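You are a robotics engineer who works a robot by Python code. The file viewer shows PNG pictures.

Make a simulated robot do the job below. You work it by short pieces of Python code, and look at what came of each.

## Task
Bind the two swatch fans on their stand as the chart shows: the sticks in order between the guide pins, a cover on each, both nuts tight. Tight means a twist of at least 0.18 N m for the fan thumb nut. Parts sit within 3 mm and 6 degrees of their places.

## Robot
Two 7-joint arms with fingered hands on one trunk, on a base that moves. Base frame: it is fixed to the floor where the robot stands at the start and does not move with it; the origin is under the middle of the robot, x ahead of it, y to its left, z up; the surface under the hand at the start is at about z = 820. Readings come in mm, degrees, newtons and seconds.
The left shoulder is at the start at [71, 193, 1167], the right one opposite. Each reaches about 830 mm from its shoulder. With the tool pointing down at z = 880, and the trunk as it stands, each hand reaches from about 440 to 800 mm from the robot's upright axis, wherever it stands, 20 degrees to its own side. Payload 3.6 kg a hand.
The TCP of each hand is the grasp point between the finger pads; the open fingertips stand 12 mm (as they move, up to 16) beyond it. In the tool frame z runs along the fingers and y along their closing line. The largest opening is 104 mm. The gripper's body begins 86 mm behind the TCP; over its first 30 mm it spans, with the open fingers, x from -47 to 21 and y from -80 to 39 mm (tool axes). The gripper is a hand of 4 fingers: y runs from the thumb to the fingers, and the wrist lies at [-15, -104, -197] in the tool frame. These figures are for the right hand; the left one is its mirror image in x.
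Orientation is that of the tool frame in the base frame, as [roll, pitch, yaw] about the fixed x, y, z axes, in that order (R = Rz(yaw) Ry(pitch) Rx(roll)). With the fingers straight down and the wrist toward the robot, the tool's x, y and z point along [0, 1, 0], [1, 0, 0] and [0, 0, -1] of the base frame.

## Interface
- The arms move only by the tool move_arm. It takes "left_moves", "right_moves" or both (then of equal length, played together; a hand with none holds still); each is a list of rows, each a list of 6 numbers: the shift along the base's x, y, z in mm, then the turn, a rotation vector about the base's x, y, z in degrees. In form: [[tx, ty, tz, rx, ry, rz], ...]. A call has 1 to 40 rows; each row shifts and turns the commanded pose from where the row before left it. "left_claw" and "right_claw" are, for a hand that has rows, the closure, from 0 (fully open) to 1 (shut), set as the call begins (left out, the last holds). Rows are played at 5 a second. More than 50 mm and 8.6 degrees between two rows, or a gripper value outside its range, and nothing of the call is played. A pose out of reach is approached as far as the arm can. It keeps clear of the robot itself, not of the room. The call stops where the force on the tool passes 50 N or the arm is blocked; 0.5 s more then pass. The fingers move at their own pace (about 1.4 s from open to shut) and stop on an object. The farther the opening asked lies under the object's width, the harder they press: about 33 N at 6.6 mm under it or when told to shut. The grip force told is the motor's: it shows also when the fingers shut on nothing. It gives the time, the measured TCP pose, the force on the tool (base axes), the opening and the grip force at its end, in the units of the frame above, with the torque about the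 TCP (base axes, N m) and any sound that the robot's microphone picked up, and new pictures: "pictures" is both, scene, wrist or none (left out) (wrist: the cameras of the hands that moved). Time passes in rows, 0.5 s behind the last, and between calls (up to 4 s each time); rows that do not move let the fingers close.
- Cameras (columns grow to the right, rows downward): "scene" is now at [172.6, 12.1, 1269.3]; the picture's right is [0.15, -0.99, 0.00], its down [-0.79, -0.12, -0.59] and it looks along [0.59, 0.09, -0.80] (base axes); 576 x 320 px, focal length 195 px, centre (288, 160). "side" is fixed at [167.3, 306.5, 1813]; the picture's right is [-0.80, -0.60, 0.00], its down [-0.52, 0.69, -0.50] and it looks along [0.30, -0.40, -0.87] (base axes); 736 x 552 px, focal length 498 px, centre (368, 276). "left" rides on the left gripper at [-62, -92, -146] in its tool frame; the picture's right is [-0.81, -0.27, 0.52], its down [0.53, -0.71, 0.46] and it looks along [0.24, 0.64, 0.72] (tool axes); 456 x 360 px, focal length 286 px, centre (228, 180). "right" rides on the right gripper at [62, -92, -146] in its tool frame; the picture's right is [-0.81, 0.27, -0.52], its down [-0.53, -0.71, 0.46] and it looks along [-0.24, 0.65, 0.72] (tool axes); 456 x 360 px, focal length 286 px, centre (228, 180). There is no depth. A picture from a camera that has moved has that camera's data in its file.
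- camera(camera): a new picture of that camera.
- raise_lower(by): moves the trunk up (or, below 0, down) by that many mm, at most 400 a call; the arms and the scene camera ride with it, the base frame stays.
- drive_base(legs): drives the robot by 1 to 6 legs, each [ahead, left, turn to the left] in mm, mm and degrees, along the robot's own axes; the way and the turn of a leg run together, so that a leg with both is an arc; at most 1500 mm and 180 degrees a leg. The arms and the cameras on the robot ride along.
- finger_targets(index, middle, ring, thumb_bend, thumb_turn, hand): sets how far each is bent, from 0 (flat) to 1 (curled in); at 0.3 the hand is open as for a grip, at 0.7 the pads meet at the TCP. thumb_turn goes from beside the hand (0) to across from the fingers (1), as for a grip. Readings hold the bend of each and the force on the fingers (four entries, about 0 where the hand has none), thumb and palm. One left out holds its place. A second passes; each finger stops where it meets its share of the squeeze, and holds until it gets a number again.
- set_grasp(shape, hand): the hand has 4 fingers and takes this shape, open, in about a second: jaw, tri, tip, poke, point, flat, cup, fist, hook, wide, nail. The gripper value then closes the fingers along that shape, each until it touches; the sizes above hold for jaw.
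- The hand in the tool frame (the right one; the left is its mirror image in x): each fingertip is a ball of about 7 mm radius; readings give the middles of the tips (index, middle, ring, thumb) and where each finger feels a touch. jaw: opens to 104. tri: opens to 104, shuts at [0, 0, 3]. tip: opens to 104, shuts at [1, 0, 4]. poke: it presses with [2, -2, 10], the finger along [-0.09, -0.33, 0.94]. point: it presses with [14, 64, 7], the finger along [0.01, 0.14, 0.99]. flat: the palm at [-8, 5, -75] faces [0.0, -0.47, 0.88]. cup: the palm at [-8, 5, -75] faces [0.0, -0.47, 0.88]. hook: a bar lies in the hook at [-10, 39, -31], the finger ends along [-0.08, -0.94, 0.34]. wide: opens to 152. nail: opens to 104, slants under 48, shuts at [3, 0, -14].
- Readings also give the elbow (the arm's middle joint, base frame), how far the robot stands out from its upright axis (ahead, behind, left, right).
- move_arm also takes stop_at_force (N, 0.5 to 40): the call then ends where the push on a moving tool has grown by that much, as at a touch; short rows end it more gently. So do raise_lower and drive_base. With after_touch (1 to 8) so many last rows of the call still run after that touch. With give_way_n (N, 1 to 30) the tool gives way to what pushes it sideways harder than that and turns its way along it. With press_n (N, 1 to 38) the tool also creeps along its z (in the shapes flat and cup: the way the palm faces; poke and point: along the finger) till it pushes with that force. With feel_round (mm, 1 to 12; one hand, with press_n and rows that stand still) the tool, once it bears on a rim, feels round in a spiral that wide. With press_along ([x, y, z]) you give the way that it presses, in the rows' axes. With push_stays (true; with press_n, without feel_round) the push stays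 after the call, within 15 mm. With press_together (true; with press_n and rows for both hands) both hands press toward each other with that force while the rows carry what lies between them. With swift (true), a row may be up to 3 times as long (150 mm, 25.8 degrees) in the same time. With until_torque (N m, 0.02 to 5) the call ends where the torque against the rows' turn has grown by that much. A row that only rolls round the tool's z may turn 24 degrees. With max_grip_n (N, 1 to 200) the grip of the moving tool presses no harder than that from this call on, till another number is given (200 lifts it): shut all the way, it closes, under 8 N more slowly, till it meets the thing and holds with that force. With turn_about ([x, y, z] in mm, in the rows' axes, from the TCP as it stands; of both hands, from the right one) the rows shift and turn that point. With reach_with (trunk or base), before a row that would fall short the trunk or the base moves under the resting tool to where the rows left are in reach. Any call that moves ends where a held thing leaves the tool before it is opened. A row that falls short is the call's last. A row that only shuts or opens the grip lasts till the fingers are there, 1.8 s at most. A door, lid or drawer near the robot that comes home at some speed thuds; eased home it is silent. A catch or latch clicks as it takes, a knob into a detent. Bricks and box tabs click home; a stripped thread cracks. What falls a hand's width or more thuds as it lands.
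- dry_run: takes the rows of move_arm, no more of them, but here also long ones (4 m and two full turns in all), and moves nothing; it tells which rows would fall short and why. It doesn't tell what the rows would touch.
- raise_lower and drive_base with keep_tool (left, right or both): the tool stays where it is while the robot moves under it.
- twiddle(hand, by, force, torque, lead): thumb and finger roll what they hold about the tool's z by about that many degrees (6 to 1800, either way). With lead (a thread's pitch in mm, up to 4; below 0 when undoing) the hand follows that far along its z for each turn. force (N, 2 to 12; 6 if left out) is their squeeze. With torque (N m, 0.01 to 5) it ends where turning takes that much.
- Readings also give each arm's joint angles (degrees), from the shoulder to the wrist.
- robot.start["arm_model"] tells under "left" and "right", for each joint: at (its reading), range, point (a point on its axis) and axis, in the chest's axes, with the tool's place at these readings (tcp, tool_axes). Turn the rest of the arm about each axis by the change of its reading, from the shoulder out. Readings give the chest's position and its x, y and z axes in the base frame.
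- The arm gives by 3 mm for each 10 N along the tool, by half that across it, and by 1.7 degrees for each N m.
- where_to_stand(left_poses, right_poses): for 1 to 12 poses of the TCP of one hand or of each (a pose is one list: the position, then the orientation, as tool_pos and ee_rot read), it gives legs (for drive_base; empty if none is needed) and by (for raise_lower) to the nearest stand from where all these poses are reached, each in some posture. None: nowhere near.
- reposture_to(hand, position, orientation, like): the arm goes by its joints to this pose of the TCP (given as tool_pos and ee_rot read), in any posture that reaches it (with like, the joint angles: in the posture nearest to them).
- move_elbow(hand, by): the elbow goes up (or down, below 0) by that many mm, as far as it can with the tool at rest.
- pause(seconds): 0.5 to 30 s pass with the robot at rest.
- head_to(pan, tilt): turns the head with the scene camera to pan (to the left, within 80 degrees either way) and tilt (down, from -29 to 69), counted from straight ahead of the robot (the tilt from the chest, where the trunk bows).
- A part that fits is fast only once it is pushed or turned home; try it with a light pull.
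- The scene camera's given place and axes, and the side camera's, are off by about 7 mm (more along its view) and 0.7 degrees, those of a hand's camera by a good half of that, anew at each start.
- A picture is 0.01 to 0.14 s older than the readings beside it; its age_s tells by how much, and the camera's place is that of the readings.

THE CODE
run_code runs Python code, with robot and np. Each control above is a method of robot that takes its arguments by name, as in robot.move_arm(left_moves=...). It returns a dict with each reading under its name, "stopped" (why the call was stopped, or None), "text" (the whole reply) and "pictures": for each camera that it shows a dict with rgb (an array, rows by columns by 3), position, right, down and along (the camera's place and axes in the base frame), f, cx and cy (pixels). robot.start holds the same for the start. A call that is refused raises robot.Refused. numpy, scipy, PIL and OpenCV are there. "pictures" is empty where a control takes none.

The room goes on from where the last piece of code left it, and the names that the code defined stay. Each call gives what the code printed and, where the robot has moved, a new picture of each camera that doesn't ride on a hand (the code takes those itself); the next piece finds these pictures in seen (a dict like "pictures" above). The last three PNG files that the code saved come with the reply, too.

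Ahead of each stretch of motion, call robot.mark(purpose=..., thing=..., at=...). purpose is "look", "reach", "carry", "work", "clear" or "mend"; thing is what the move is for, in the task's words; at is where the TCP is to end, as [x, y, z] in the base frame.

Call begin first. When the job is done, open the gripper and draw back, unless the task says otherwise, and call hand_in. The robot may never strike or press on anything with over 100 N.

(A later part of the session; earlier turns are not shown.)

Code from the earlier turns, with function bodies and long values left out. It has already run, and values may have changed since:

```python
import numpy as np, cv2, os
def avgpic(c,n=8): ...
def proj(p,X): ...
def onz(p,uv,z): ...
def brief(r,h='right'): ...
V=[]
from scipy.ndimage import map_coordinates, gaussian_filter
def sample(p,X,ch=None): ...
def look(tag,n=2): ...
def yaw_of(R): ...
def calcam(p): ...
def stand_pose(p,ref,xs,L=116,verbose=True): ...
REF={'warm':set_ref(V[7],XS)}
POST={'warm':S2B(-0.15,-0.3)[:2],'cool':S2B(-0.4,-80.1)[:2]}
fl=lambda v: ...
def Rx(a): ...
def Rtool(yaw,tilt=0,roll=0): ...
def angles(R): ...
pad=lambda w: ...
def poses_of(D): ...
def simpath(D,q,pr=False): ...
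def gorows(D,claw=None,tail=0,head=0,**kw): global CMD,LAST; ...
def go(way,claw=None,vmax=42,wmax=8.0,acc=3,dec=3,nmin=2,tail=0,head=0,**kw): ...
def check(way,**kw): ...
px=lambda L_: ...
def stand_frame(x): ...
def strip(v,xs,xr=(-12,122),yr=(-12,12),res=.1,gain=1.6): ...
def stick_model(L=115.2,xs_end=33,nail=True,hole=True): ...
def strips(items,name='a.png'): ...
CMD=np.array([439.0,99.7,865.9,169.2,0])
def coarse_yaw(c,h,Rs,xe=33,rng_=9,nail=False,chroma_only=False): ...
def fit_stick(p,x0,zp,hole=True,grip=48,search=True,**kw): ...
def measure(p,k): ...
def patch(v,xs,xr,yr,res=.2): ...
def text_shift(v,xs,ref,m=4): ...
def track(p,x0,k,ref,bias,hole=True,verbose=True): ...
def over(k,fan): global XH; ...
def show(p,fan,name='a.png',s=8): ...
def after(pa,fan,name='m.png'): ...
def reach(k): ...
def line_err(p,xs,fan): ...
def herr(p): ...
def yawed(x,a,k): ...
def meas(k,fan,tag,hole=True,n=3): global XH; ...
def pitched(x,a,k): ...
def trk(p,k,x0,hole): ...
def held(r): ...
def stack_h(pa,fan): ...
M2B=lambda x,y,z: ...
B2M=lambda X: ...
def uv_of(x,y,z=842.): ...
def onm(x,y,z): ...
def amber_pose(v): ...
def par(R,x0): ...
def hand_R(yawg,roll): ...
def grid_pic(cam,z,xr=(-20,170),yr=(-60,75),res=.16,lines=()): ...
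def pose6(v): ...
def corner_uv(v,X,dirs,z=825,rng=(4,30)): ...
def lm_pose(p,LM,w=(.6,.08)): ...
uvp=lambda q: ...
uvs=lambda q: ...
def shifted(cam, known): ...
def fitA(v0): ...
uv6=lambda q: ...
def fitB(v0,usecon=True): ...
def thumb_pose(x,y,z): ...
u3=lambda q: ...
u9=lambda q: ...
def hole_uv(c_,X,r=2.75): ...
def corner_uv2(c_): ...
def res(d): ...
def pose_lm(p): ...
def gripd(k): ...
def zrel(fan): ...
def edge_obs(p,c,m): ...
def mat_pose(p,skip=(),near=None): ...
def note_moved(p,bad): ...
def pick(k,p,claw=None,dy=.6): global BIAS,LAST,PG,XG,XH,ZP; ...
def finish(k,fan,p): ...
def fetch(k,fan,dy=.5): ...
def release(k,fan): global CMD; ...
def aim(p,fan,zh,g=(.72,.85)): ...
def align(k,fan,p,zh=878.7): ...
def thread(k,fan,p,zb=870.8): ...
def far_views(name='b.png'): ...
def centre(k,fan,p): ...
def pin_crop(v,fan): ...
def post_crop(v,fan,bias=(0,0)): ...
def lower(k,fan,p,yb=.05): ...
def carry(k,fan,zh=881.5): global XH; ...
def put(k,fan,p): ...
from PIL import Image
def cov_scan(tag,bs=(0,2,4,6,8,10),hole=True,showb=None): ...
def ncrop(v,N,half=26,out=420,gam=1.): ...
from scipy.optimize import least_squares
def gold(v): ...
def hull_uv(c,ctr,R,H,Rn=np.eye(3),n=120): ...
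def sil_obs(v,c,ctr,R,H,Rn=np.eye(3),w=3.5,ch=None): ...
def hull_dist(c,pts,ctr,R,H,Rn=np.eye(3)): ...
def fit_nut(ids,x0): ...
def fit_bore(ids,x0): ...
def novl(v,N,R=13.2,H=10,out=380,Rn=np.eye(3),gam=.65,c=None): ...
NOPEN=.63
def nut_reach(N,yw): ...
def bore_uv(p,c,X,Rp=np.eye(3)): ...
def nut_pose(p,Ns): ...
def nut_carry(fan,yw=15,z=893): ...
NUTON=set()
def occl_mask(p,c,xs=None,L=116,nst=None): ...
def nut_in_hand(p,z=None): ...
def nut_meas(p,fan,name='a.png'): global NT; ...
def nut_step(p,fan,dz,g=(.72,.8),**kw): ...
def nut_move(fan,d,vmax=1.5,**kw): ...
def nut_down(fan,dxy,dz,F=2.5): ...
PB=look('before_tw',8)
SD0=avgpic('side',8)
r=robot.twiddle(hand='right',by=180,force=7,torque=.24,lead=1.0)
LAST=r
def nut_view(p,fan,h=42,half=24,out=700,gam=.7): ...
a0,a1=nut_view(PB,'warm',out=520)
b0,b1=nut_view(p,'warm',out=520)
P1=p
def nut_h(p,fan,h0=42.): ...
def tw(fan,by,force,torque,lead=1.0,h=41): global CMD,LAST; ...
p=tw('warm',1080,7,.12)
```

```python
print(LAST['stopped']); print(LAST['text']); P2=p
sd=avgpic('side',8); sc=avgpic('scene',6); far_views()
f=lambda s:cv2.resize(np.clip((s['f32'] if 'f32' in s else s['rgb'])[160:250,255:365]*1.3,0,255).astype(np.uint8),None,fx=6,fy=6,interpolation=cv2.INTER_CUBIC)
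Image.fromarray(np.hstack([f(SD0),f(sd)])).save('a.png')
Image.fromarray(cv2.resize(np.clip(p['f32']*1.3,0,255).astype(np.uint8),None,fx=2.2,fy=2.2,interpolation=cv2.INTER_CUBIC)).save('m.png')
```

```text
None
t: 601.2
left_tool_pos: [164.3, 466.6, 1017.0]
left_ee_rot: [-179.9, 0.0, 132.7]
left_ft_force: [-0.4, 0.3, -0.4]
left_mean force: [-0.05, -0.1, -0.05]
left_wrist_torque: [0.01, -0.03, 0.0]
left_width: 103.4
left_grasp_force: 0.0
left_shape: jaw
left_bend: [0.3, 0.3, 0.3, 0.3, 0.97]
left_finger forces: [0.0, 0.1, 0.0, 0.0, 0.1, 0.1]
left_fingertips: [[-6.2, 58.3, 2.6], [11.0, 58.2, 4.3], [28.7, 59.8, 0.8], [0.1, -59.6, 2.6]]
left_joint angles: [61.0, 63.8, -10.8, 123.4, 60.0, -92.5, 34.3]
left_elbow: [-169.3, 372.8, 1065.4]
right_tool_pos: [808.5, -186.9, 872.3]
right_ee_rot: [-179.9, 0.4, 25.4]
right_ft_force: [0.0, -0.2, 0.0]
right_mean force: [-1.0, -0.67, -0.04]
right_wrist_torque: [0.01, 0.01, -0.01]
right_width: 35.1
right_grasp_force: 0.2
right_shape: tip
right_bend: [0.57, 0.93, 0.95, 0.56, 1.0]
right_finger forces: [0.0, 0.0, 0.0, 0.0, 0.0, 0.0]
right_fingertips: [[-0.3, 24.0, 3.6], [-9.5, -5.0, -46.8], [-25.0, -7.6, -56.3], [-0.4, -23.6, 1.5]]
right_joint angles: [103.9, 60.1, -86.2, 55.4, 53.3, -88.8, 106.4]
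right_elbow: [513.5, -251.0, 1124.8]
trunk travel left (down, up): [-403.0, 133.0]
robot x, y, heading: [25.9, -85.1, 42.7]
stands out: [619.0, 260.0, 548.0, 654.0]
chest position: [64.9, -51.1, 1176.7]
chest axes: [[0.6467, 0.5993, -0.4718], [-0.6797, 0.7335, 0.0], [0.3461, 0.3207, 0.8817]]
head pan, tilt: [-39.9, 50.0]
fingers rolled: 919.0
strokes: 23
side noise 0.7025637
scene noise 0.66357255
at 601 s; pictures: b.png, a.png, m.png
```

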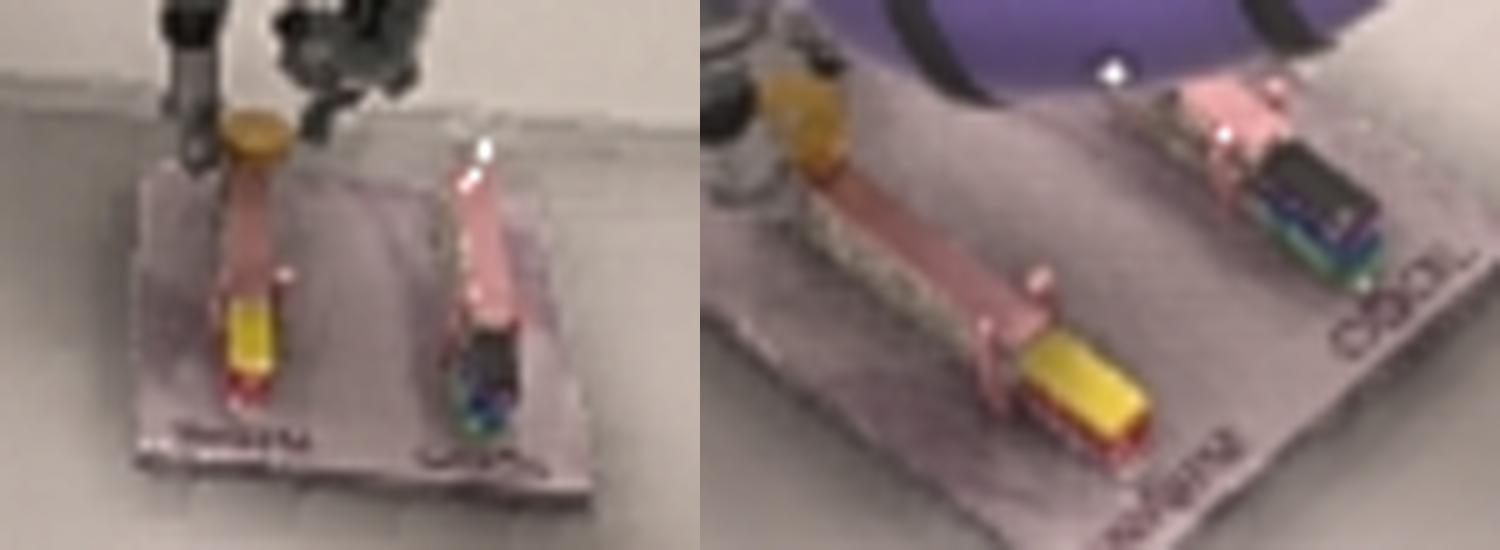

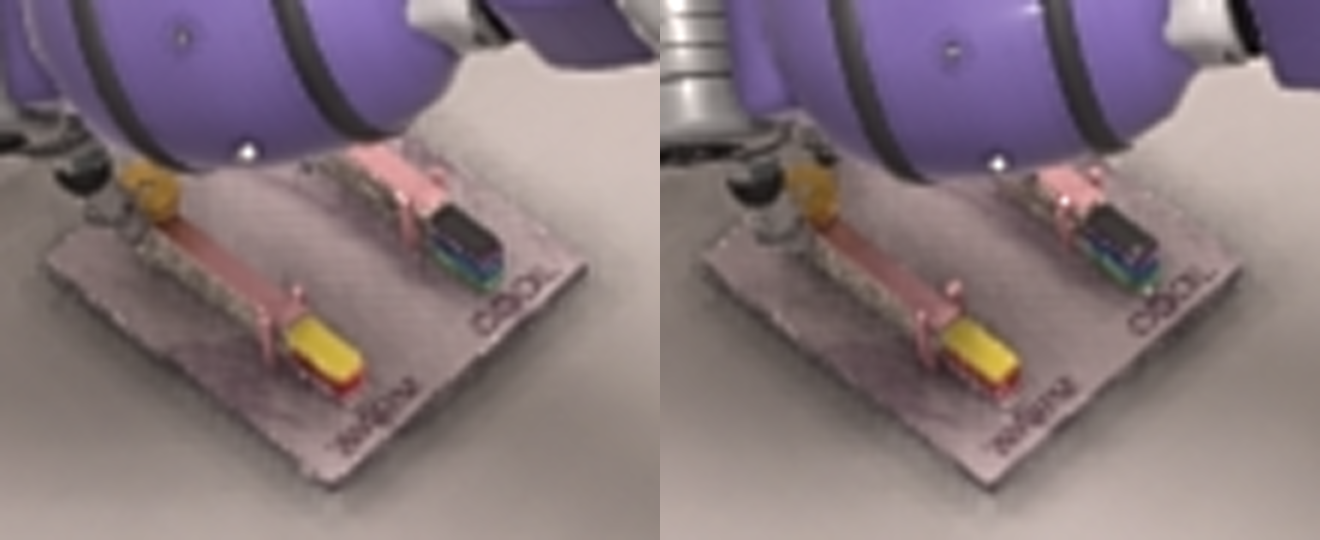

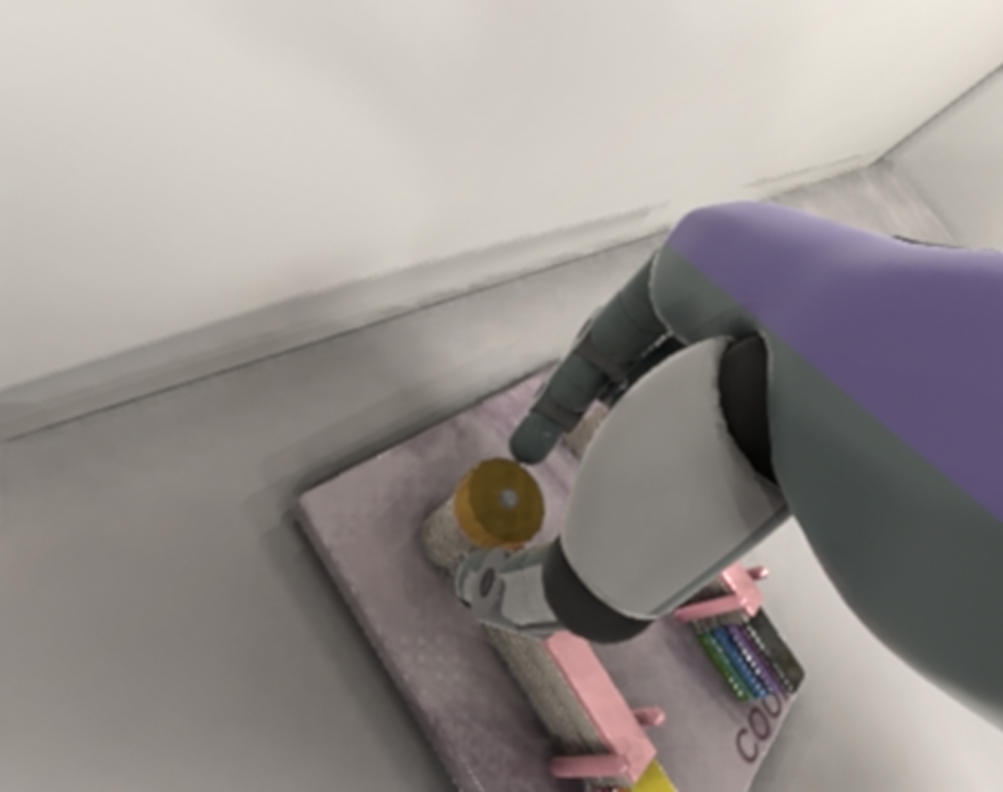

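```python
def nut_fit(p,fan,h0=42.,R0=12.2,H=10.,vis=False):
    c=dict(p['cal']); f=p['f32']; c['f32']=np.dstack([f.mean(2),f[...,0],f[...,2]])
    for k_ in ('g','g0','g1','g2'): c.pop(k_,None)
    N=np.r_[POST[fan],832+h0]; v=N-c['position']; az=np.degrees(np.arctan2(v[1],v[0])); u=v[:2]/np.linalg.norm(v[:2]); tn=np.linalg.norm(v[:2])/-v[2]
    x=np.zeros(2)
    for it in range(3):
        Ds=[];es=[]
        for angs,ch,sg in ((np.arange(-75,-10,4),2,1),(np.arange(125,178,4),1,1),(np.arange(78,98,4),2,1)):
            D=np.stack([np.cos(np.radians(angs+az)),np.sin(np.radians(angs+az)),0*angs],1); t=np.arange(-2,2.01,.05)
            S=sample(c,N+np.r_[x,0]+D[:,None]*(R0+t)[None,:,None],ch); G=sg*np.gradient(gaussian_filter(S,(1,5)),axis=1); W=np.clip(G-.5*G.max(1,keepdims=True),0,None)
            Ds.append(D); es.append((W*t).sum(1)/(W.sum(1)+1e-9))
        D=np.vstack(Ds); e=np.concatenate(es); s=least_squares(lambda y:D[:,:2]@y[:2]+y[2]-e,[0,0,0],loss='soft_l1',f_scale=.1); x=x+s.x[:2]
    h=h0+(x@u)/tn; print('nut top h %.2f side %.2f R %.2f rms %.2f'%(h,x@[-u[1],u[0]],R0+s.x[2],np.std(s.fun))); return h
hs=[nut_fit(q_,'warm') for q_ in (PB,P1,P2)]
Image.fromarray(np.vstack([np.hstack([nut_view(q_,'warm',h_,out=480,half=20)[j] for q_,h_ in zip((PB,P1,P2),hs)]) for j in (0,1)])).save('a.png')
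```

```text
nut top h 43.42 side -0.26 R 12.66 rms 0.39
nut top h 42.70 side -0.43 R 12.64 rms 0.11
nut top h 40.92 side -0.36 R 12.56 rms 0.09
at 601 s; pictures: a.png
```

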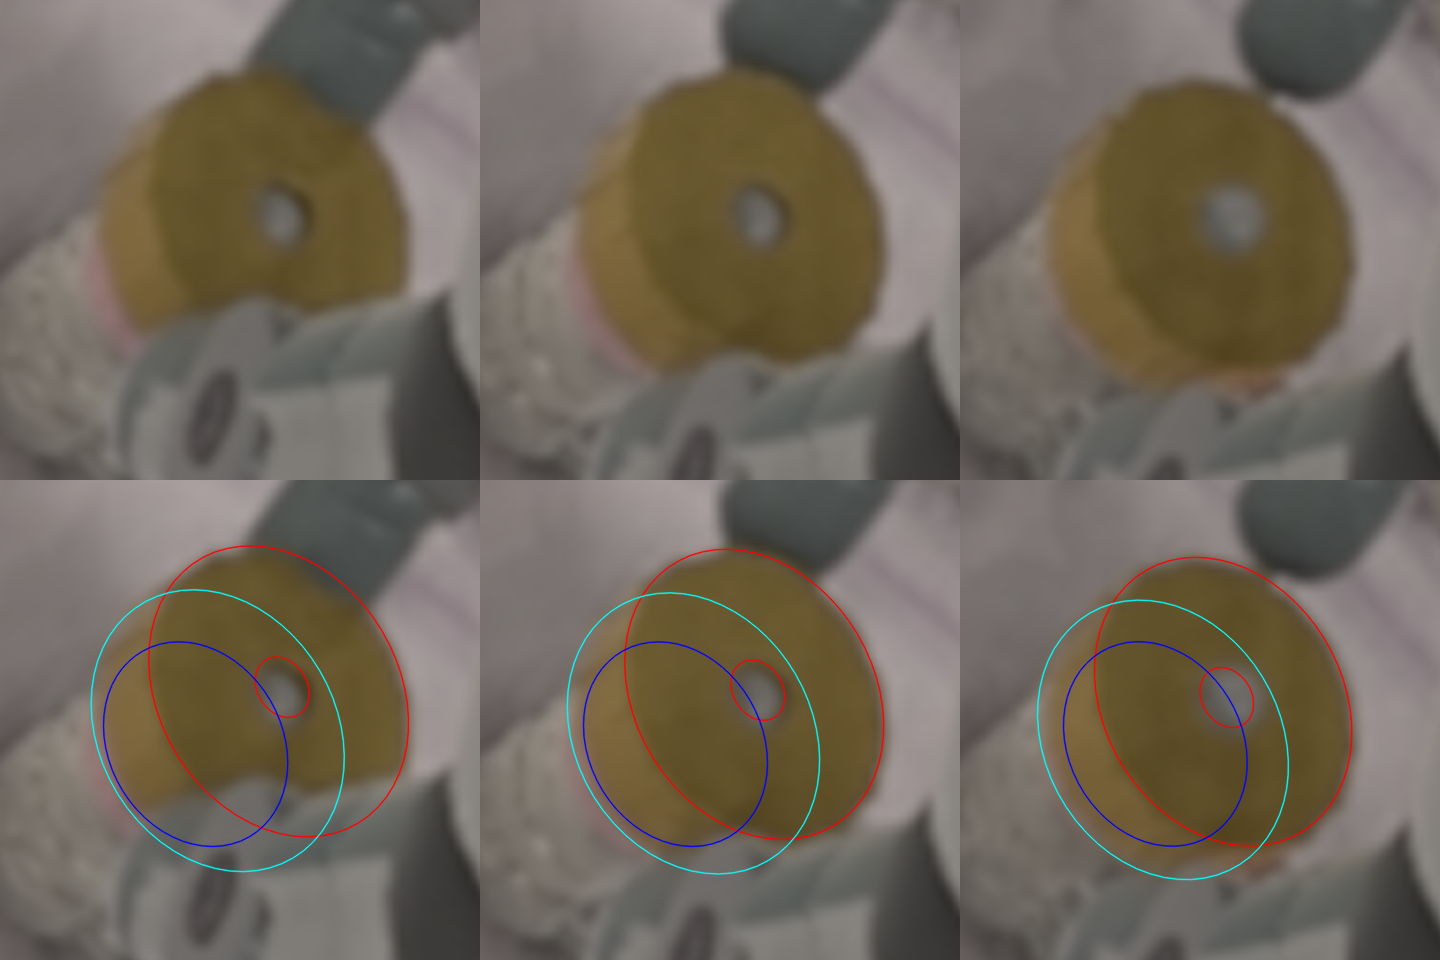

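```python
t,R=P2['T']; CMD=np.r_[LAST['right_tool_pos'],25.4,0.]
PC=np.array([.5,-.7,0])                      # middle of the pinch in the tool frame
AX={'warm':POST['warm']+np.array([.3,-.1])}
want=np.r_[AX['warm'],871.2]-Rtool(38)@PC; d=want-t; print(d)
robot.mark(purpose='work',thing='fan thumb nut',at=fl(CMD[:3]+d))
r=go([CMD+np.r_[d,38-25.5,0]],vmax=3,wmax=4,acc=2,dec=2,tail=2,stop_at_force=4); brief(r); print(r["right joints allow a turn about the tool's z of"])
p=look('wound',8); calcam(p); stand_pose(p,REF['warm'],None); t,R=p['T']; print('tool',t,yaw_of(R),'pinch-axis',(t+R@PC)[:2]-AX['warm']); hh=nut_fit(p,'warm',41)
Image.fromarray(np.hstack(nut_view(p,'warm',hh,out=600,half=30))).save('a.png')
```

```text
[ 2.5   1.05 -1.61]
t 602.8 stop None pos [811.7, -186.9, 870.8] rot [180.0, 0.6, 37.9] F [-0.6, 0.6, 0.4] w 35.1 g 0.1
  q [102.8, 64.8, -86.2, 63.1, 51.5, -82.7, 99.3] elb [502.3, -273.9, 1130.3] tips [[-0.3, 24.0, 3.6], [-9.5, -5.0, -46.8], [-25.0, -7.6, -56.3], [-0.4, -23.6, 1.5]] ff [0.0, 0.0, 0.0, 0.0, 0.0, 0.0]
[30.0, -120.0]
stand fit [-0.94 -0.62  0.18  0.01 -0.   -0.02] n 2001 ncc 0.923
tool [ 810.96 -187.75  870.5 ] 37.93382279104101 pinch-axis [ 0.03 -0.26]
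nut top h 40.78 side -0.26 R 12.55 rms 0.09
at 603 s; pictures: scene, side, a.png
```

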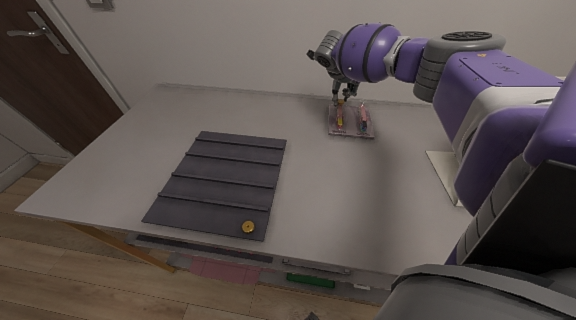

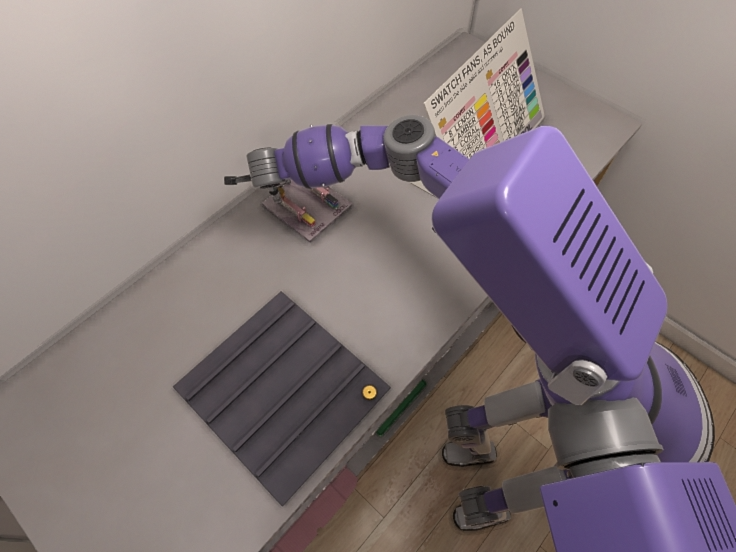

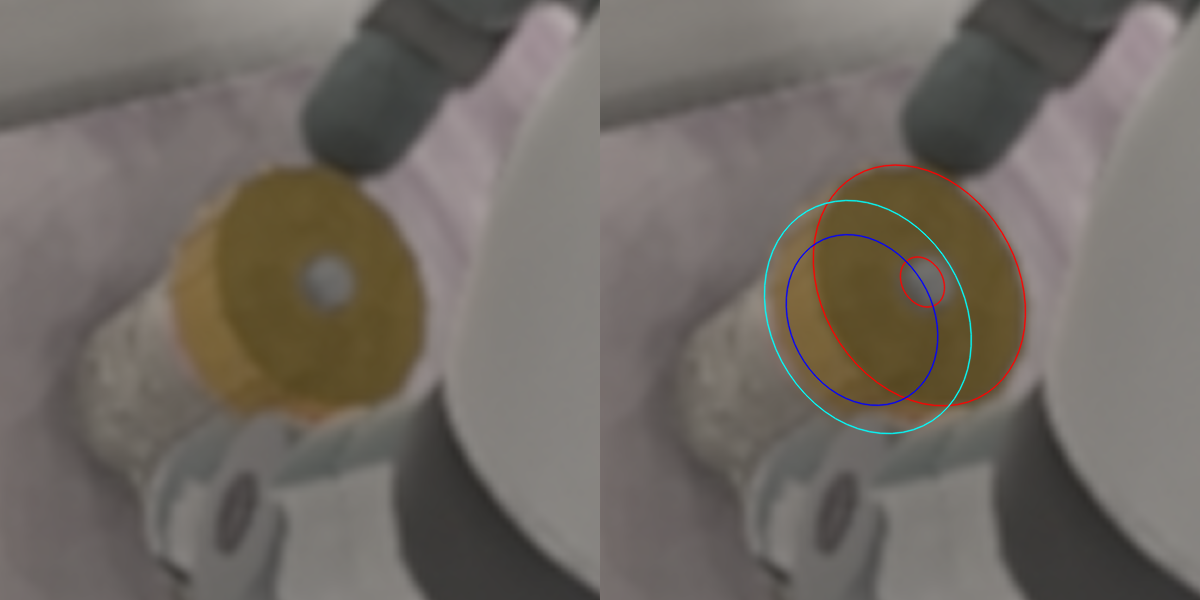

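```python
def rep(r): print('t',r['t'],'stop',r['stopped'],'\n pos',r['right_tool_pos'],r['right_ee_rot'],'F',r['right_ft_force'],r.get('right_mean force'),'T',r['right_wrist_torque'],'g',r['right_grasp_force'],'ff',r['right_finger forces'],'\n tips',r['right_fingertips'][0],r['right_fingertips'][3],'touch',r.get('right_touch'),[ (k_,r[k_]) for k_ in r if 'sound' in k_ or 'hear' in k_ or 'micro' in k_])
r=robot.move_arm(right_moves=[[0]*6],right_claw=1.0,max_grip_n=18); LAST=r; rep(r)
pg=look('tight0',6); calcam(pg); stand_pose(pg,REF['warm'],None)
def wrist(fan,deg,T=.22,step=2.):
    global LAST,CMD
    n=int(round(deg/step)); R=Rtool(CMD[3])
    r=robot.move_arm(right_moves=[[0,0,0,0,0,-step]]*n+[[0]*6],until_torque=T,turn_about=fl(R@PC)); LAST=r; rep(r)
    CMD=np.r_[CMD[:3],r['right_ee_rot'][2],0.]
    p=look('tight',6); calcam(p); stand_pose(p,REF[fan],None); t,R=p['T']; print('tool',t,yaw_of(R)); return p
if r['right_finger forces'][0]>9:
    p=wrist('warm',16)
    Image.fromarray(np.hstack([nut_view(q_,'warm',40.8,out=600,half=30)[0] for q_ in (pg,p)])).save('a.png')
```

```text
t 603.9 stop None 
 pos [811.5, -187.0, 870.5] [180.0, 0.6, 37.9] F [-1.1, -0.2, 0.3] [-0.21, -0.28, 0.36] T [-0.02, -0.02, 0.04] g 17.7 ff [11.5, 0.1, 0.1, 0.1, 10.9, 0.1] 
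 tips [-0.1, 16.2, 2.9] [1.0, -18.6, 1.8] touch [[1.1, 11.7, 2.8], None, None, [1.6, -14.2, 2.1]] []
stand fit [-0.66 -1.27  0.36  0.01  0.02  0.04] n 2033 ncc 0.926
t 605.9 stop None 
 pos [811.4, -186.5, 870.1] [179.8, 0.4, 22.0] F [-2.0, -1.6, 0.3] None T [-0.01, 0.0, 0.0] g 17.9 ff [15.7, 0.0, 0.1, 0.0, 15.1, 0.1] 
 tips [4.6, 14.9, 3.9] [0.9, -18.2, 1.3] touch [[3.4, 10.9, 3.8], None, None, [0.4, -12.8, 2.2]] []
stand fit [-1.19 -1.6   0.34 -0.    0.02  0.12] n 2418 ncc 0.924
tool [ 809.99 -188.11  870.57] 22.157960250562542
at 606 s; pictures: scene, side, a.png
```

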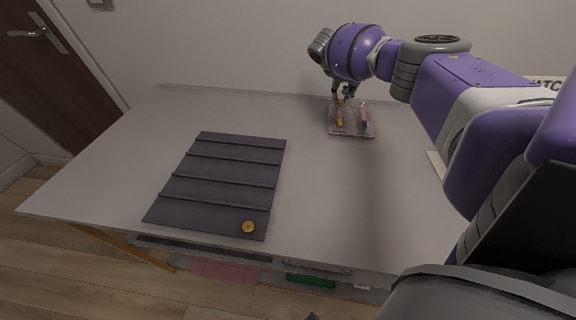

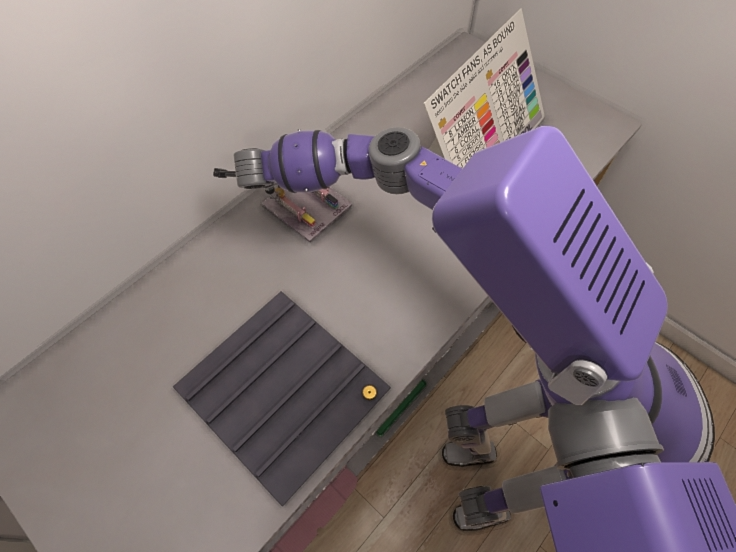

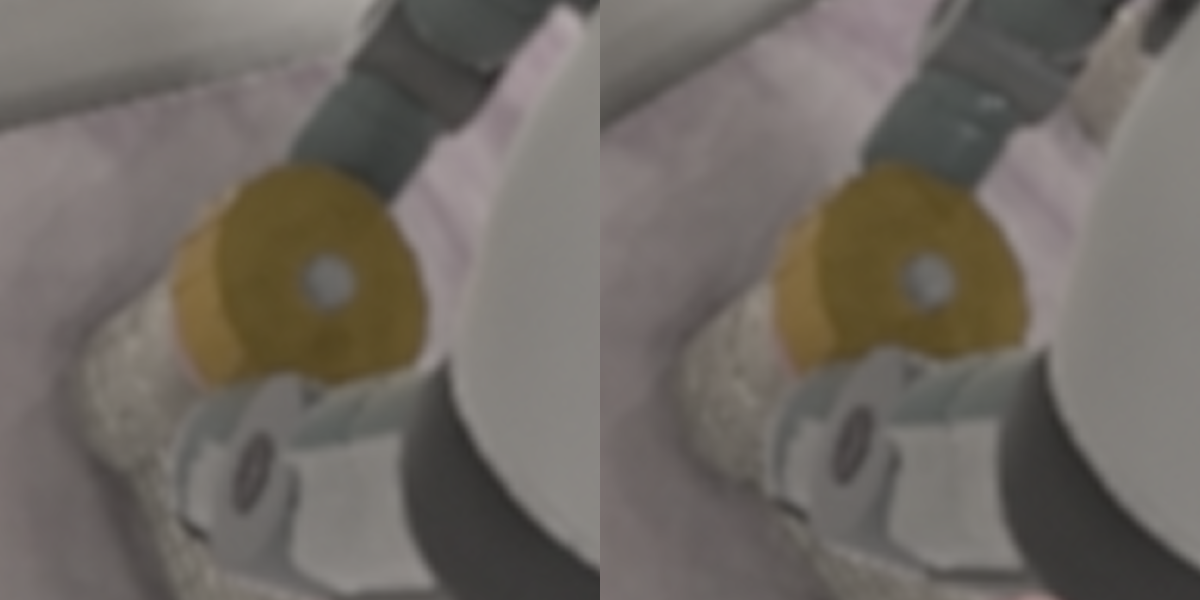

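```python
p1=p; p=wrist('warm',16)
Image.fromarray(np.hstack([nut_view(q_,'warm',40.8,out=500,half=24)[0] for q_ in (pg,p1,p)])).save('a.png')
```

```text
t 608.2 stop None 
 pos [811.3, -186.0, 870.2] [-180.0, 0.4, 6.0] F [-2.6, 0.6, -0.6] None T [-0.03, 0.0, 0.14] g 18.0 ff [15.4, 0.1, 0.1, 0.1, 15.3, 0.0] 
 tips [2.3, 15.2, 3.5] [2.8, -17.8, 2.4] touch [[2.1, 11.4, 1.9], None, None, [3.2, -12.5, 3.2]] []
stand fit [-1.56 -1.44  0.31  0.02  0.03  0.15] n 3841 ncc 0.916
tool [ 809.57 -187.44  870.22] 6.225450205399805
at 608 s; pictures: scene, side, a.png
```

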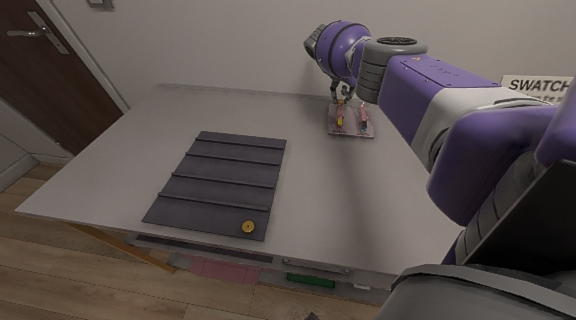

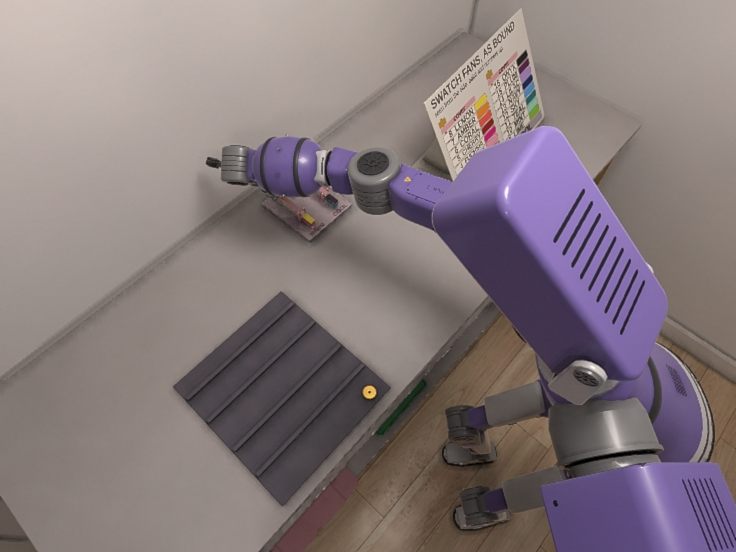

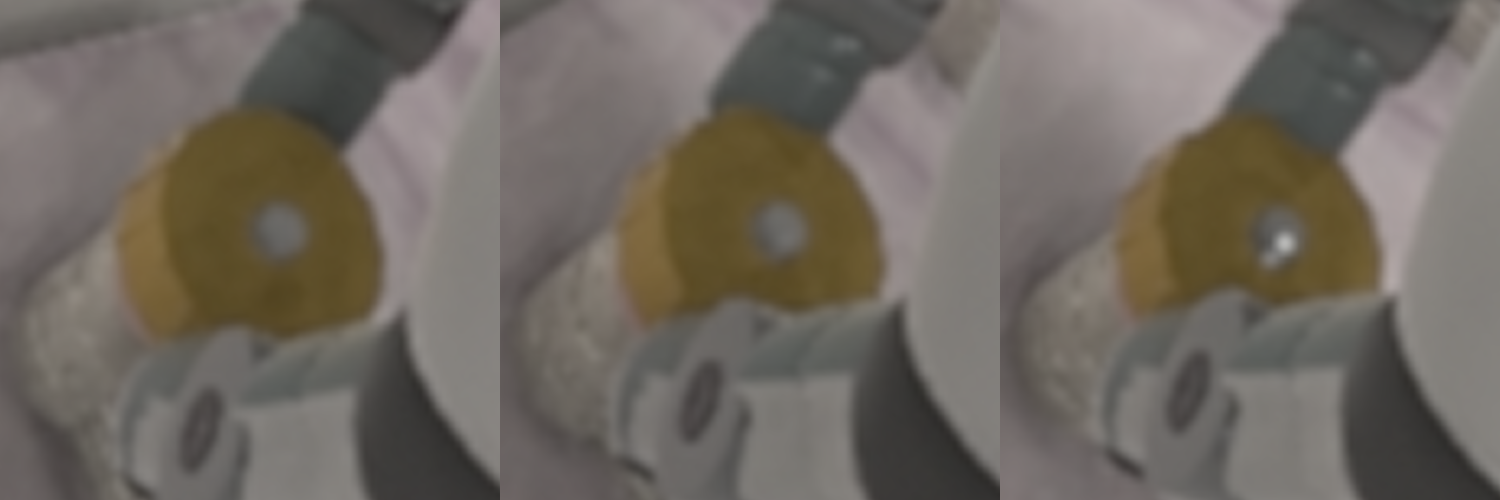

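```python
for i in range(6):
    rr=robot.camera(camera='right'); print(rr['t'],rr.get('right_wrist_torque'),rr.get('right_ft_force'),rr.get('right_fingertips',[0]*4)[0],rr.get('right_fingertips',[0]*4)[3],rr.get('right_finger forces'))
for q_ in (pg,p1,p): print(q_['read'].get('right_wrist_torque'),q_['read'].get('right_ft_force'),q_['read']['t'])
def ribs(p,fan,h=40.8):
    c=dict(p['cal']); c['f32']=p['f32']
    for k_ in ('g','g0','g1','g2'): c.pop(k_,None)
    N=np.r_[AX[fan],832+h]; a=np.radians(np.arange(0,360,.5)); D=np.stack([np.cos(a),np.sin(a),0*a],1); t=np.arange(9,16,.05)
    top=np.stack([sample(c,N+D[None]*t[:,None,None],ch) for ch in range(3)],-1)
    z=np.arange(0,11,.1); side=np.stack([sample(c,N+D[None]*12.5-z[:,None,None]*np.array([0,0,1.]),ch) for ch in range(3)],-1)
    return np.clip(np.vstack([top[::-1],side])*2.2-40,0,255).astype(np.uint8)
Image.fromarray(cv2.resize(np.vstack([ribs(q_,'warm') for q_ in (P2,pg,p1,p)]),None,fx=2,fy=1)).save('a.png')
```

```text
Traceback (most recent call last):
  File "code212", line 2, in <module>
    rr=robot.camera(camera='right'); print(rr['t'],rr.get('right_wrist_torque'),rr.get('right_ft_force'),rr.get('right_fingertips',[0]*4)[0],rr.get('right_fingertips',[0]*4)[3],rr.get('right_finger forces'))
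                                           ~~^^^^^
KeyError: 't'
at 608 s; pictures: none, as the robot has not moved
```

```python
def ribs(p,fan,h=40.8):
    c=dict(p['cal']); c['f32']=p['f32']
    for k_ in ('g','g0','g1','g2'): c.pop(k_,None)
    N=np.r_[POST[fan]+[.3,0],832+h]; a=np.radians(np.arange(0,360,.5)); D=np.stack([np.cos(a),np.sin(a),0*a],1); t=np.arange(10,15,.05)
    top=np.stack([sample(c,N+D[None]*t[:,None,None],ch) for ch in range(3)],-1)
    z=np.arange(0,11,.1); side=np.stack([sample(c,N+D[None]*12.5-z[:,None,None]*np.array([0,0,1.]),ch) for ch in range(3)],-1)
    return np.clip(np.vstack([top[::-1],side])*2.6-60,0,255).astype(np.uint8)
pw=[v for v in V if v['tag']=='wound'][-1]
Image.fromarray(cv2.resize(np.vstack([ribs(q_,'warm') for q_ in (P2,pw,pg,p1,p)]),None,fx=2,fy=1)).save('a.png')
```

```text
at 608 s; pictures: a.png
```

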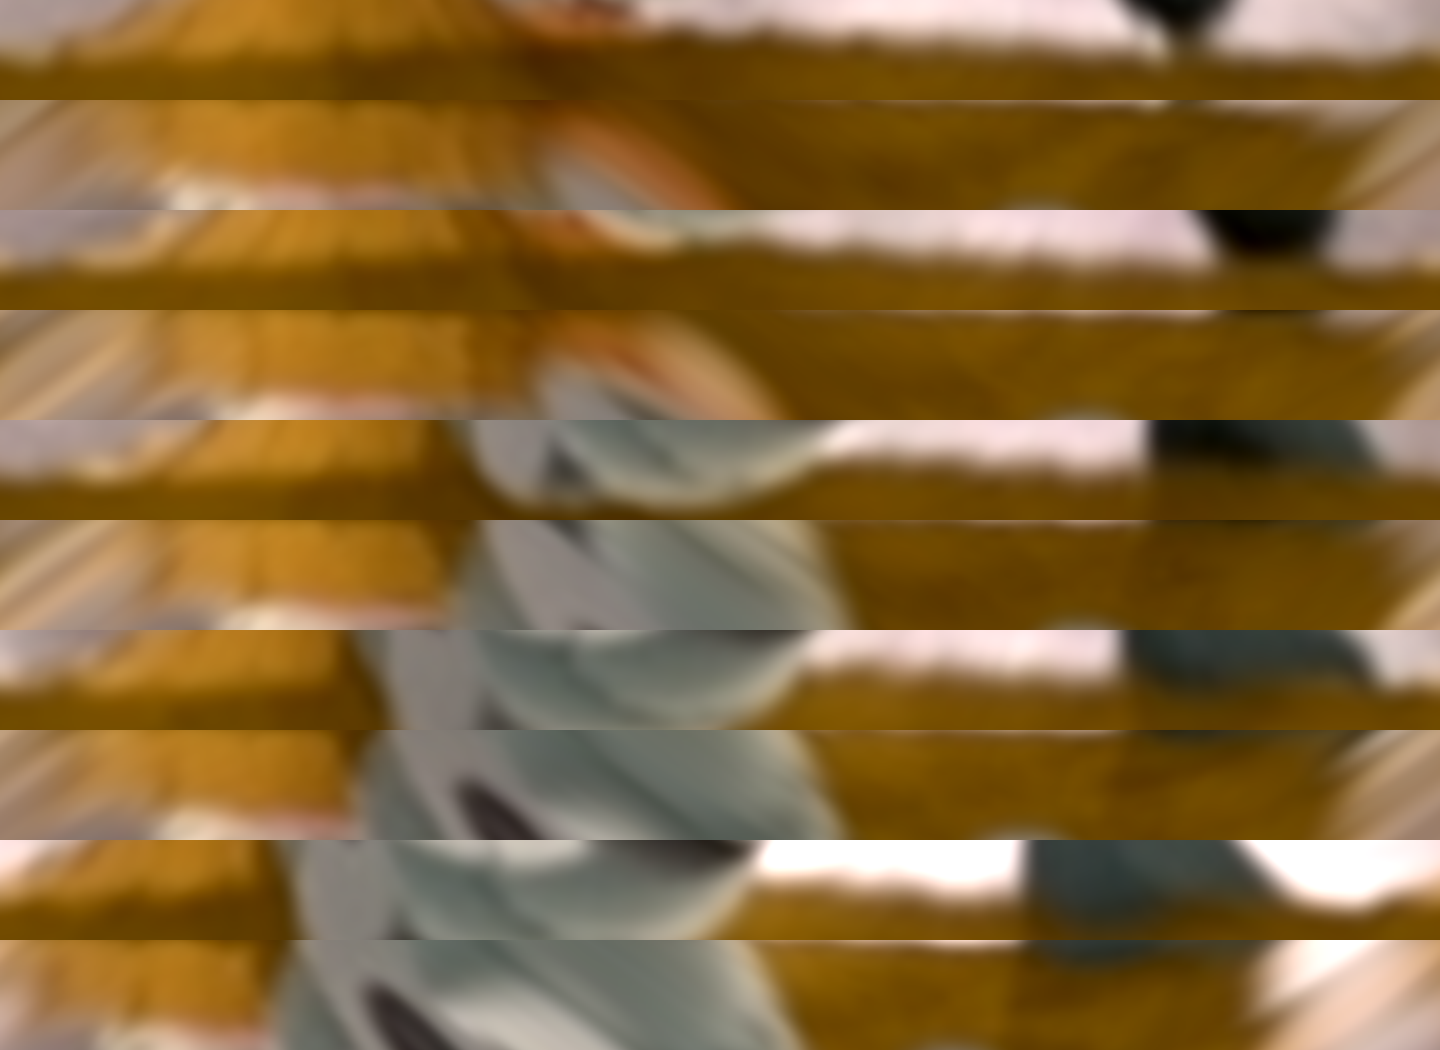

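```python
r=robot.pause(seconds=.5); LAST=r; rep(r); print(r['right_joint angles'], r.get("right joints allow a turn about the tool's z of"))
def rib_phase(p,fan,h=40.8,rng=None):
    c=dict(p['cal']); c['f32']=p['f32']
    for k_ in ('g','g0','g1','g2'): c.pop(k_,None)
    N=np.r_[POST[fan]+[.3,0],832+h]; yw=yaw_of(p['T'][1]); ang=np.arange(yw+178,yw+244,.5) if rng is None else np.arange(yw+rng[0],yw+rng[1],.5)
    a=np.radians(ang); D=np.stack([np.cos(a),np.sin(a),0*a],1); t=np.arange(10.5,15,.05)
    S=sample(c,N+D[:,None]*t[None,:,None],2); lo=S[:,:8].mean(1,keepdims=True); hi=S[:,-8:].mean(1,keepdims=True); e=t[0]+(1-np.clip((S-lo)/(hi-lo),0,1)).sum(1)*.05
    x=a-a.mean(); A_=np.stack([x*0+1,x,x*x,np.cos(16*a),np.sin(16*a)],1); s=np.linalg.lstsq(A_,e,rcond=None)[0]
    return round(np.degrees(np.arctan2(s[4],s[3]))/16%22.5,1),round(np.hypot(s[3],s[4]),3),round(np.std(e-A_@s),3)
for q_ in (P2,pw,pg,p1,p): print(rib_phase(q_,'warm'))
```

```text
t 608.7 stop None 
 pos [811.3, -186.0, 870.2] [-180.0, 0.4, 6.0] F [-2.7, 0.5, -0.5] [-2.35, -0.36, -0.12] T [0.0, 0.02, 0.11] g 18.7 ff [15.2, 0.1, 0.0, 0.1, 15.4, 0.0] 
 tips [2.3, 15.2, 3.5] [2.8, -17.8, 2.4] touch [[1.9, 11.1, 3.4], None, None, [2.8, -13.1, 3.6]] []
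[104.3, 47.1, -82.3, 30.3, 53.0, -94.2, 110.9] None
(np.float64(12.7), np.float64(0.057), np.float64(0.036))
(np.float64(12.9), np.float64(0.086), np.float64(0.024))
(np.float64(12.1), np.float64(0.095), np.float64(0.052))
(np.float64(12.2), np.float64(0.154), np.float64(0.091))
(np.float64(19.8), np.float64(0.138), np.float64(0.239))
at 609 s; pictures: scene, side
```

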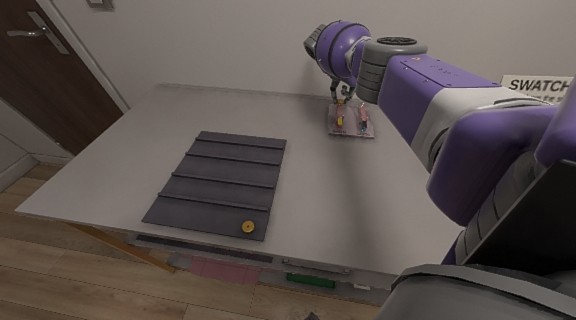

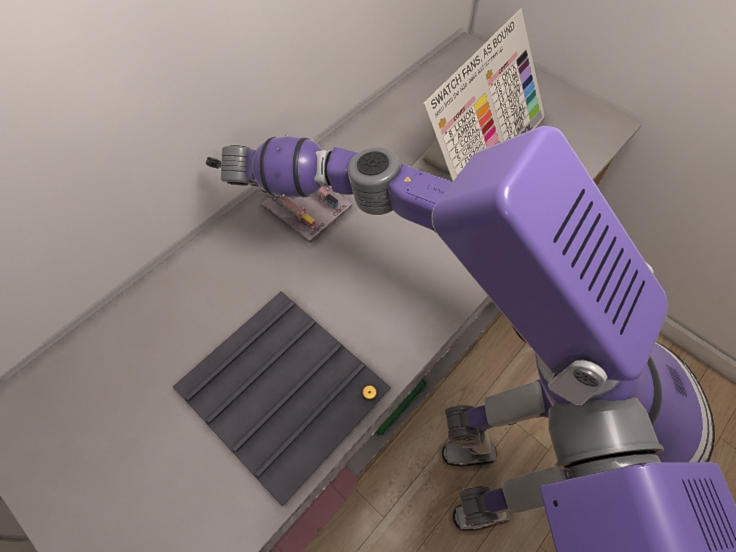

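```python
for q_ in (P2,pw,pg,p1,p): print(rib_phase(q_,'warm',rng=(188,246)))
def rewind(fan,yw,dxy=(0,0,0),claw=.70):
    global LAST,CMD
    n=max(3,int(np.ceil(abs(yw-CMD[3])/7.5))+1); w=np.minimum(1,np.minimum(np.arange(1,n+1)/2,np.arange(n,0,-1)/2)); w/=w.sum(); R=Rtool(CMD[3])
    rows=[[0]*6]*2+[[*(np.array(dxy)*x),0,0,(yw-CMD[3])*x] for x in w]+[[0]*6]
    r=robot.move_arm(right_moves=[fl(x) if False else [float(v) for v in x] for x in rows],right_claw=claw,turn_about=fl(R@PC)); LAST=r; brief(r); CMD=np.r_[CMD[:3]+dxy,yw,0.]
    p=look('wound',8); calcam(p); stand_pose(p,REF[fan],None); t,R=p['T']; p['err']=(t+R@PC)[:2]-AX[fan]; print('tool',t,yaw_of(R),'pinch-axis',p['err']); p['h']=nut_fit(p,fan,41); print('ribs',rib_phase(p,fan,rng=(188,246))); return p
def regrip(g=18):
    global LAST
    r=robot.move_arm(right_moves=[[0]*6],right_claw=1.0,max_grip_n=g); LAST=r; rep(r); return r
pw2=rewind('warm',36,(.6,0,0))
if np.abs(pw2['err']).max()<1.6:
    regrip(20); p=wrist('warm',28,T=.23); print(rib_phase(p,'warm',rng=(188,246)))
    Image.fromarray(np.hstack([nut_view(q_,'warm',40.8,out=500,half=24)[0] for q_ in (pw2,p)])).save('a.png')
```

```text
(np.float64(11.8), np.float64(0.059), np.float64(0.031))
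(np.float64(13.1), np.float64(0.09), np.float64(0.027))
(np.float64(12.5), np.float64(0.123), np.float64(0.032))
(np.float64(13.0), np.float64(0.104), np.float64(0.024))
(np.float64(2.4), np.float64(0.122), np.float64(0.048))
t 611.3 stop None pos [813.2, -185.4, 870.5] rot [179.8, 0.4, 36.0] F [-0.3, 0.3, -0.6] w 32.1 g 0.1
  q [102.7, 64.1, -85.7, 62.1, 51.2, -83.8, 100.7] elb [506.5, -272.6, 1126.6] tips [[-0.5, 22.1, 3.5], [-8.5, -3.9, -48.0], [-24.9, -6.6, -54.7], [0.4, -23.7, 3.1]] ff [0.0, 0.1, 0.0, 0.0, 0.1, 0.0]
stand fit [-1.3  -2.03  0.53 -0.01 -0.   -0.07] n 1949 ncc 0.918
tool [ 811.59 -187.55  870.83] 35.98432096169626 pinch-axis [ 0.7  -0.05]
nut top h 41.00 side -0.17 R 12.57 rms 0.08
ribs (np.float64(4.7), np.float64(0.098), np.float64(0.026))
t 612.4 stop None 
 pos [813.6, -185.6, 870.2] [179.9, 0.3, 35.9] F [0.5, -0.3, 0.9] [0.15, 0.09, 0.0] T [0.01, 0.01, 0.04] g 11.9 ff [8.8, 0.1, 0.1, 0.0, 8.5, 0.0] 
 tips [-0.8, 16.2, 4.5] [-0.8, -19.9, 3.1] touch [[-1.2, 11.1, 4.0], None, None, [1.1, -13.1, 2.5]] []
t 616.9 stop None 
 pos [812.7, -185.2, 869.7] [-179.9, 0.2, 8.2] F [5.5, 0.6, -0.7] None T [-0.01, -0.06, 0.14] g 20.1 ff [17.6, 0.0, 0.0, 0.0, 17.2, 0.1] 
 tips [1.0, 15.0, 3.3] [5.0, -16.2, 2.0] touch [[-1.9, 11.2, 2.7], None, None, [2.9, -11.4, 2.0]] []
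stand fit [ 0.38 -2.24  0.47 -0.03 -0.01  0.05] n 3584 ncc 0.907
tool [ 813.49 -187.4   870.05] 8.313567630636047
(np.float64(0.4), np.float64(0.2), np.float64(0.622))
at 617 s; pictures: scene, side, a.png
```

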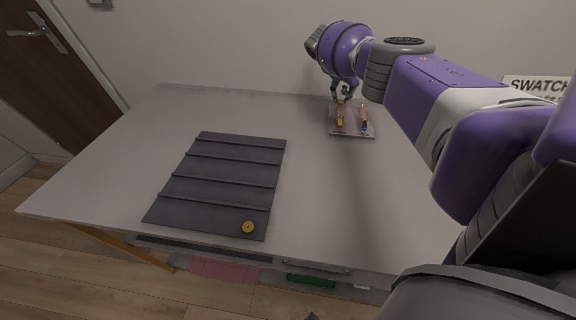

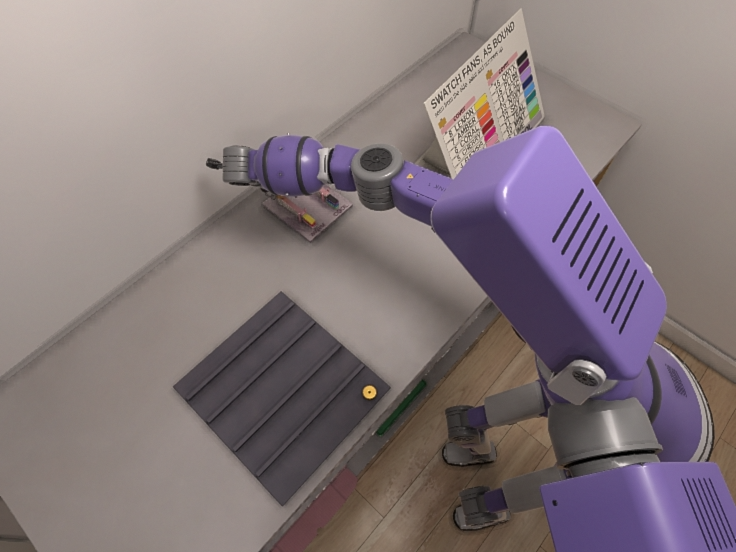

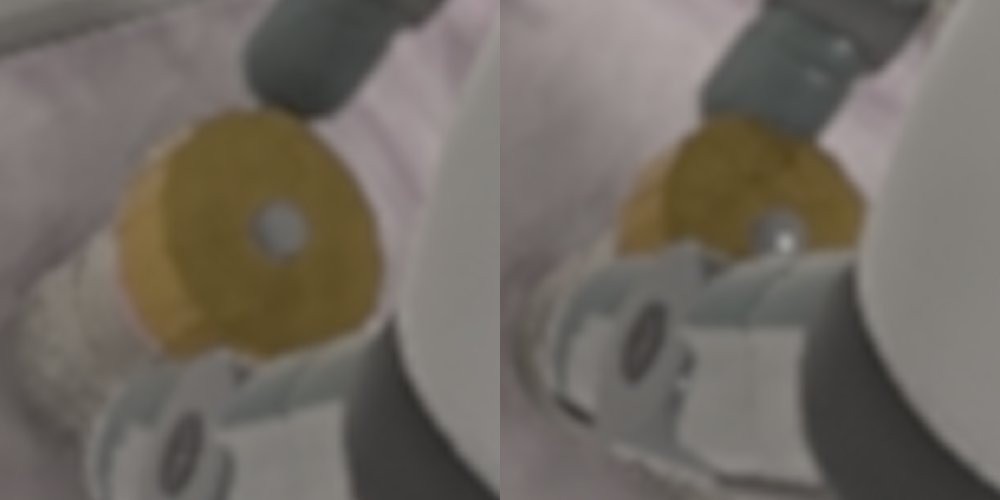

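```python
for uv in [(0,440),(250,372),(450,305),(640,243),(0,388),(400,283),(650,205)]:
    print(uv,np.round(onz(P2['cal'],np.array(uv)/2.2,820),0))
print(LAST['right_joint angles'],CMD)
sd=avgpic('side',8); Image.fromarray(np.hstack([f(SD0),f(sd)])).save('a.png')
```

```text
(0, 440) [ 906. -104.  820.]
(250, 372) [ 895. -173.  820.]
(450, 305) [ 886. -268.  820.]
(640, 243) [ 869. -429.  820.]
(0, 388) [ 920. -111.  820.]
(400, 283) [ 904. -252.  820.]
(650, 205) [ 889. -470.  820.]
[104.0, 49.1, -82.2, 34.4, 52.7, -93.8, 111.0] [ 811.6  -185.85  870.69    8.2     0.  ]
side noise 0.7024714
at 617 s; pictures: a.png
```

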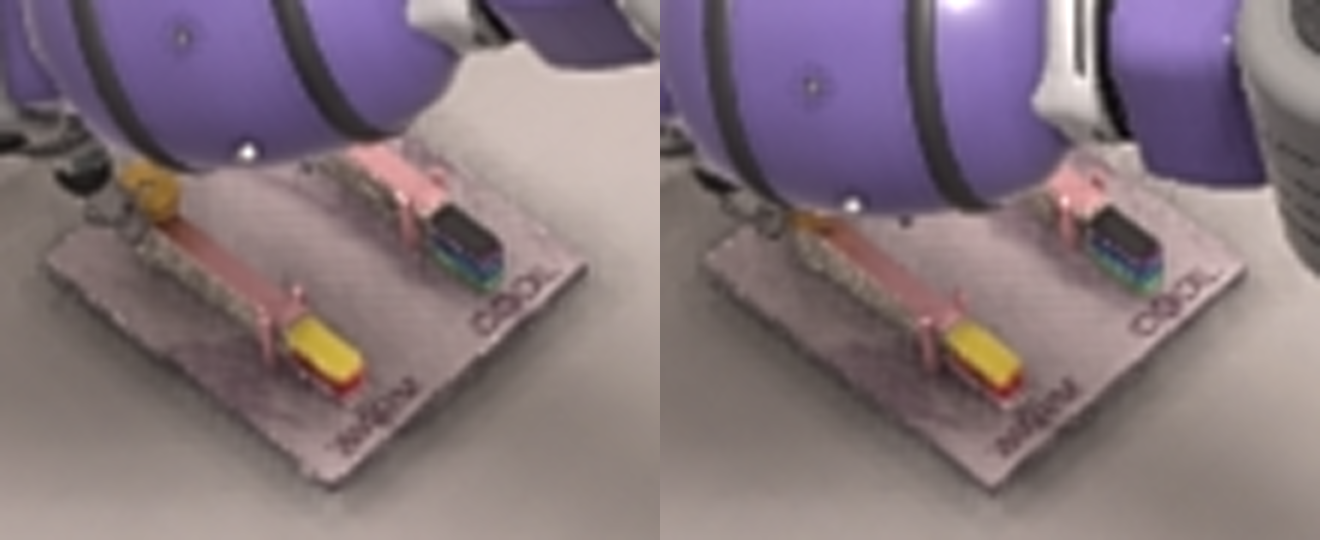

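```python
CMD=np.r_[811.9,-185.6,870.2,8.2,0.]
robot.mark(purpose='clear',thing='fan thumb nut',at=[810,-184,895])
r=go([[811.5,-185.4,878,10,0],[810,-184,895,16,0]],claw=NOPEN,head=2,vmax=12,acc=2,dec=2,tail=1); brief(r)
NUTON.add('warm')
p=look('after_warm',8); calcam(p); stand_pose(p,REF['warm'],None); t,R=p['T']; hh=nut_fit(p,'warm',41); print('ribs',rib_phase(p,'warm',rng=(188,246)),rib_phase(p,'warm',rng=(230,320)),'cmd-true',CMD[:3]-t); PW3=p
after(p,'warm')
```

```text
t 620.2 stop None pos [808.3, -185.3, 896.6] rot [179.9, 0.4, 15.8] F [-1.1, 0.2, 0.0] w 40.1 g 0.0
  q [105.4, 56.0, -81.9, 48.3, 51.6, -96.4, 109.1] elb [514.3, -228.3, 1124.9] tips [[0.7, 26.2, 3.7], [-8.8, -3.6, -47.7], [-23.9, -6.4, -55.4], [0.1, -26.9, 2.6]] ff [0.1, 0.1, 0.0, 0.1, 0.0, 0.0]
stand fit [ 1.25 -0.86 -0.23  0.03 -0.05 -0.17] n 3382 ncc 0.941
nut top h 40.55 side -0.69 R 12.61 rms 0.20
ribs (np.float64(9.7), np.float64(0.052), np.float64(0.078)) (np.float64(14.1), np.float64(0.051), np.float64(0.088)) cmd-true [ 0.61  1.9  -0.91]
at 620 s; pictures: scene, side, m.png
```

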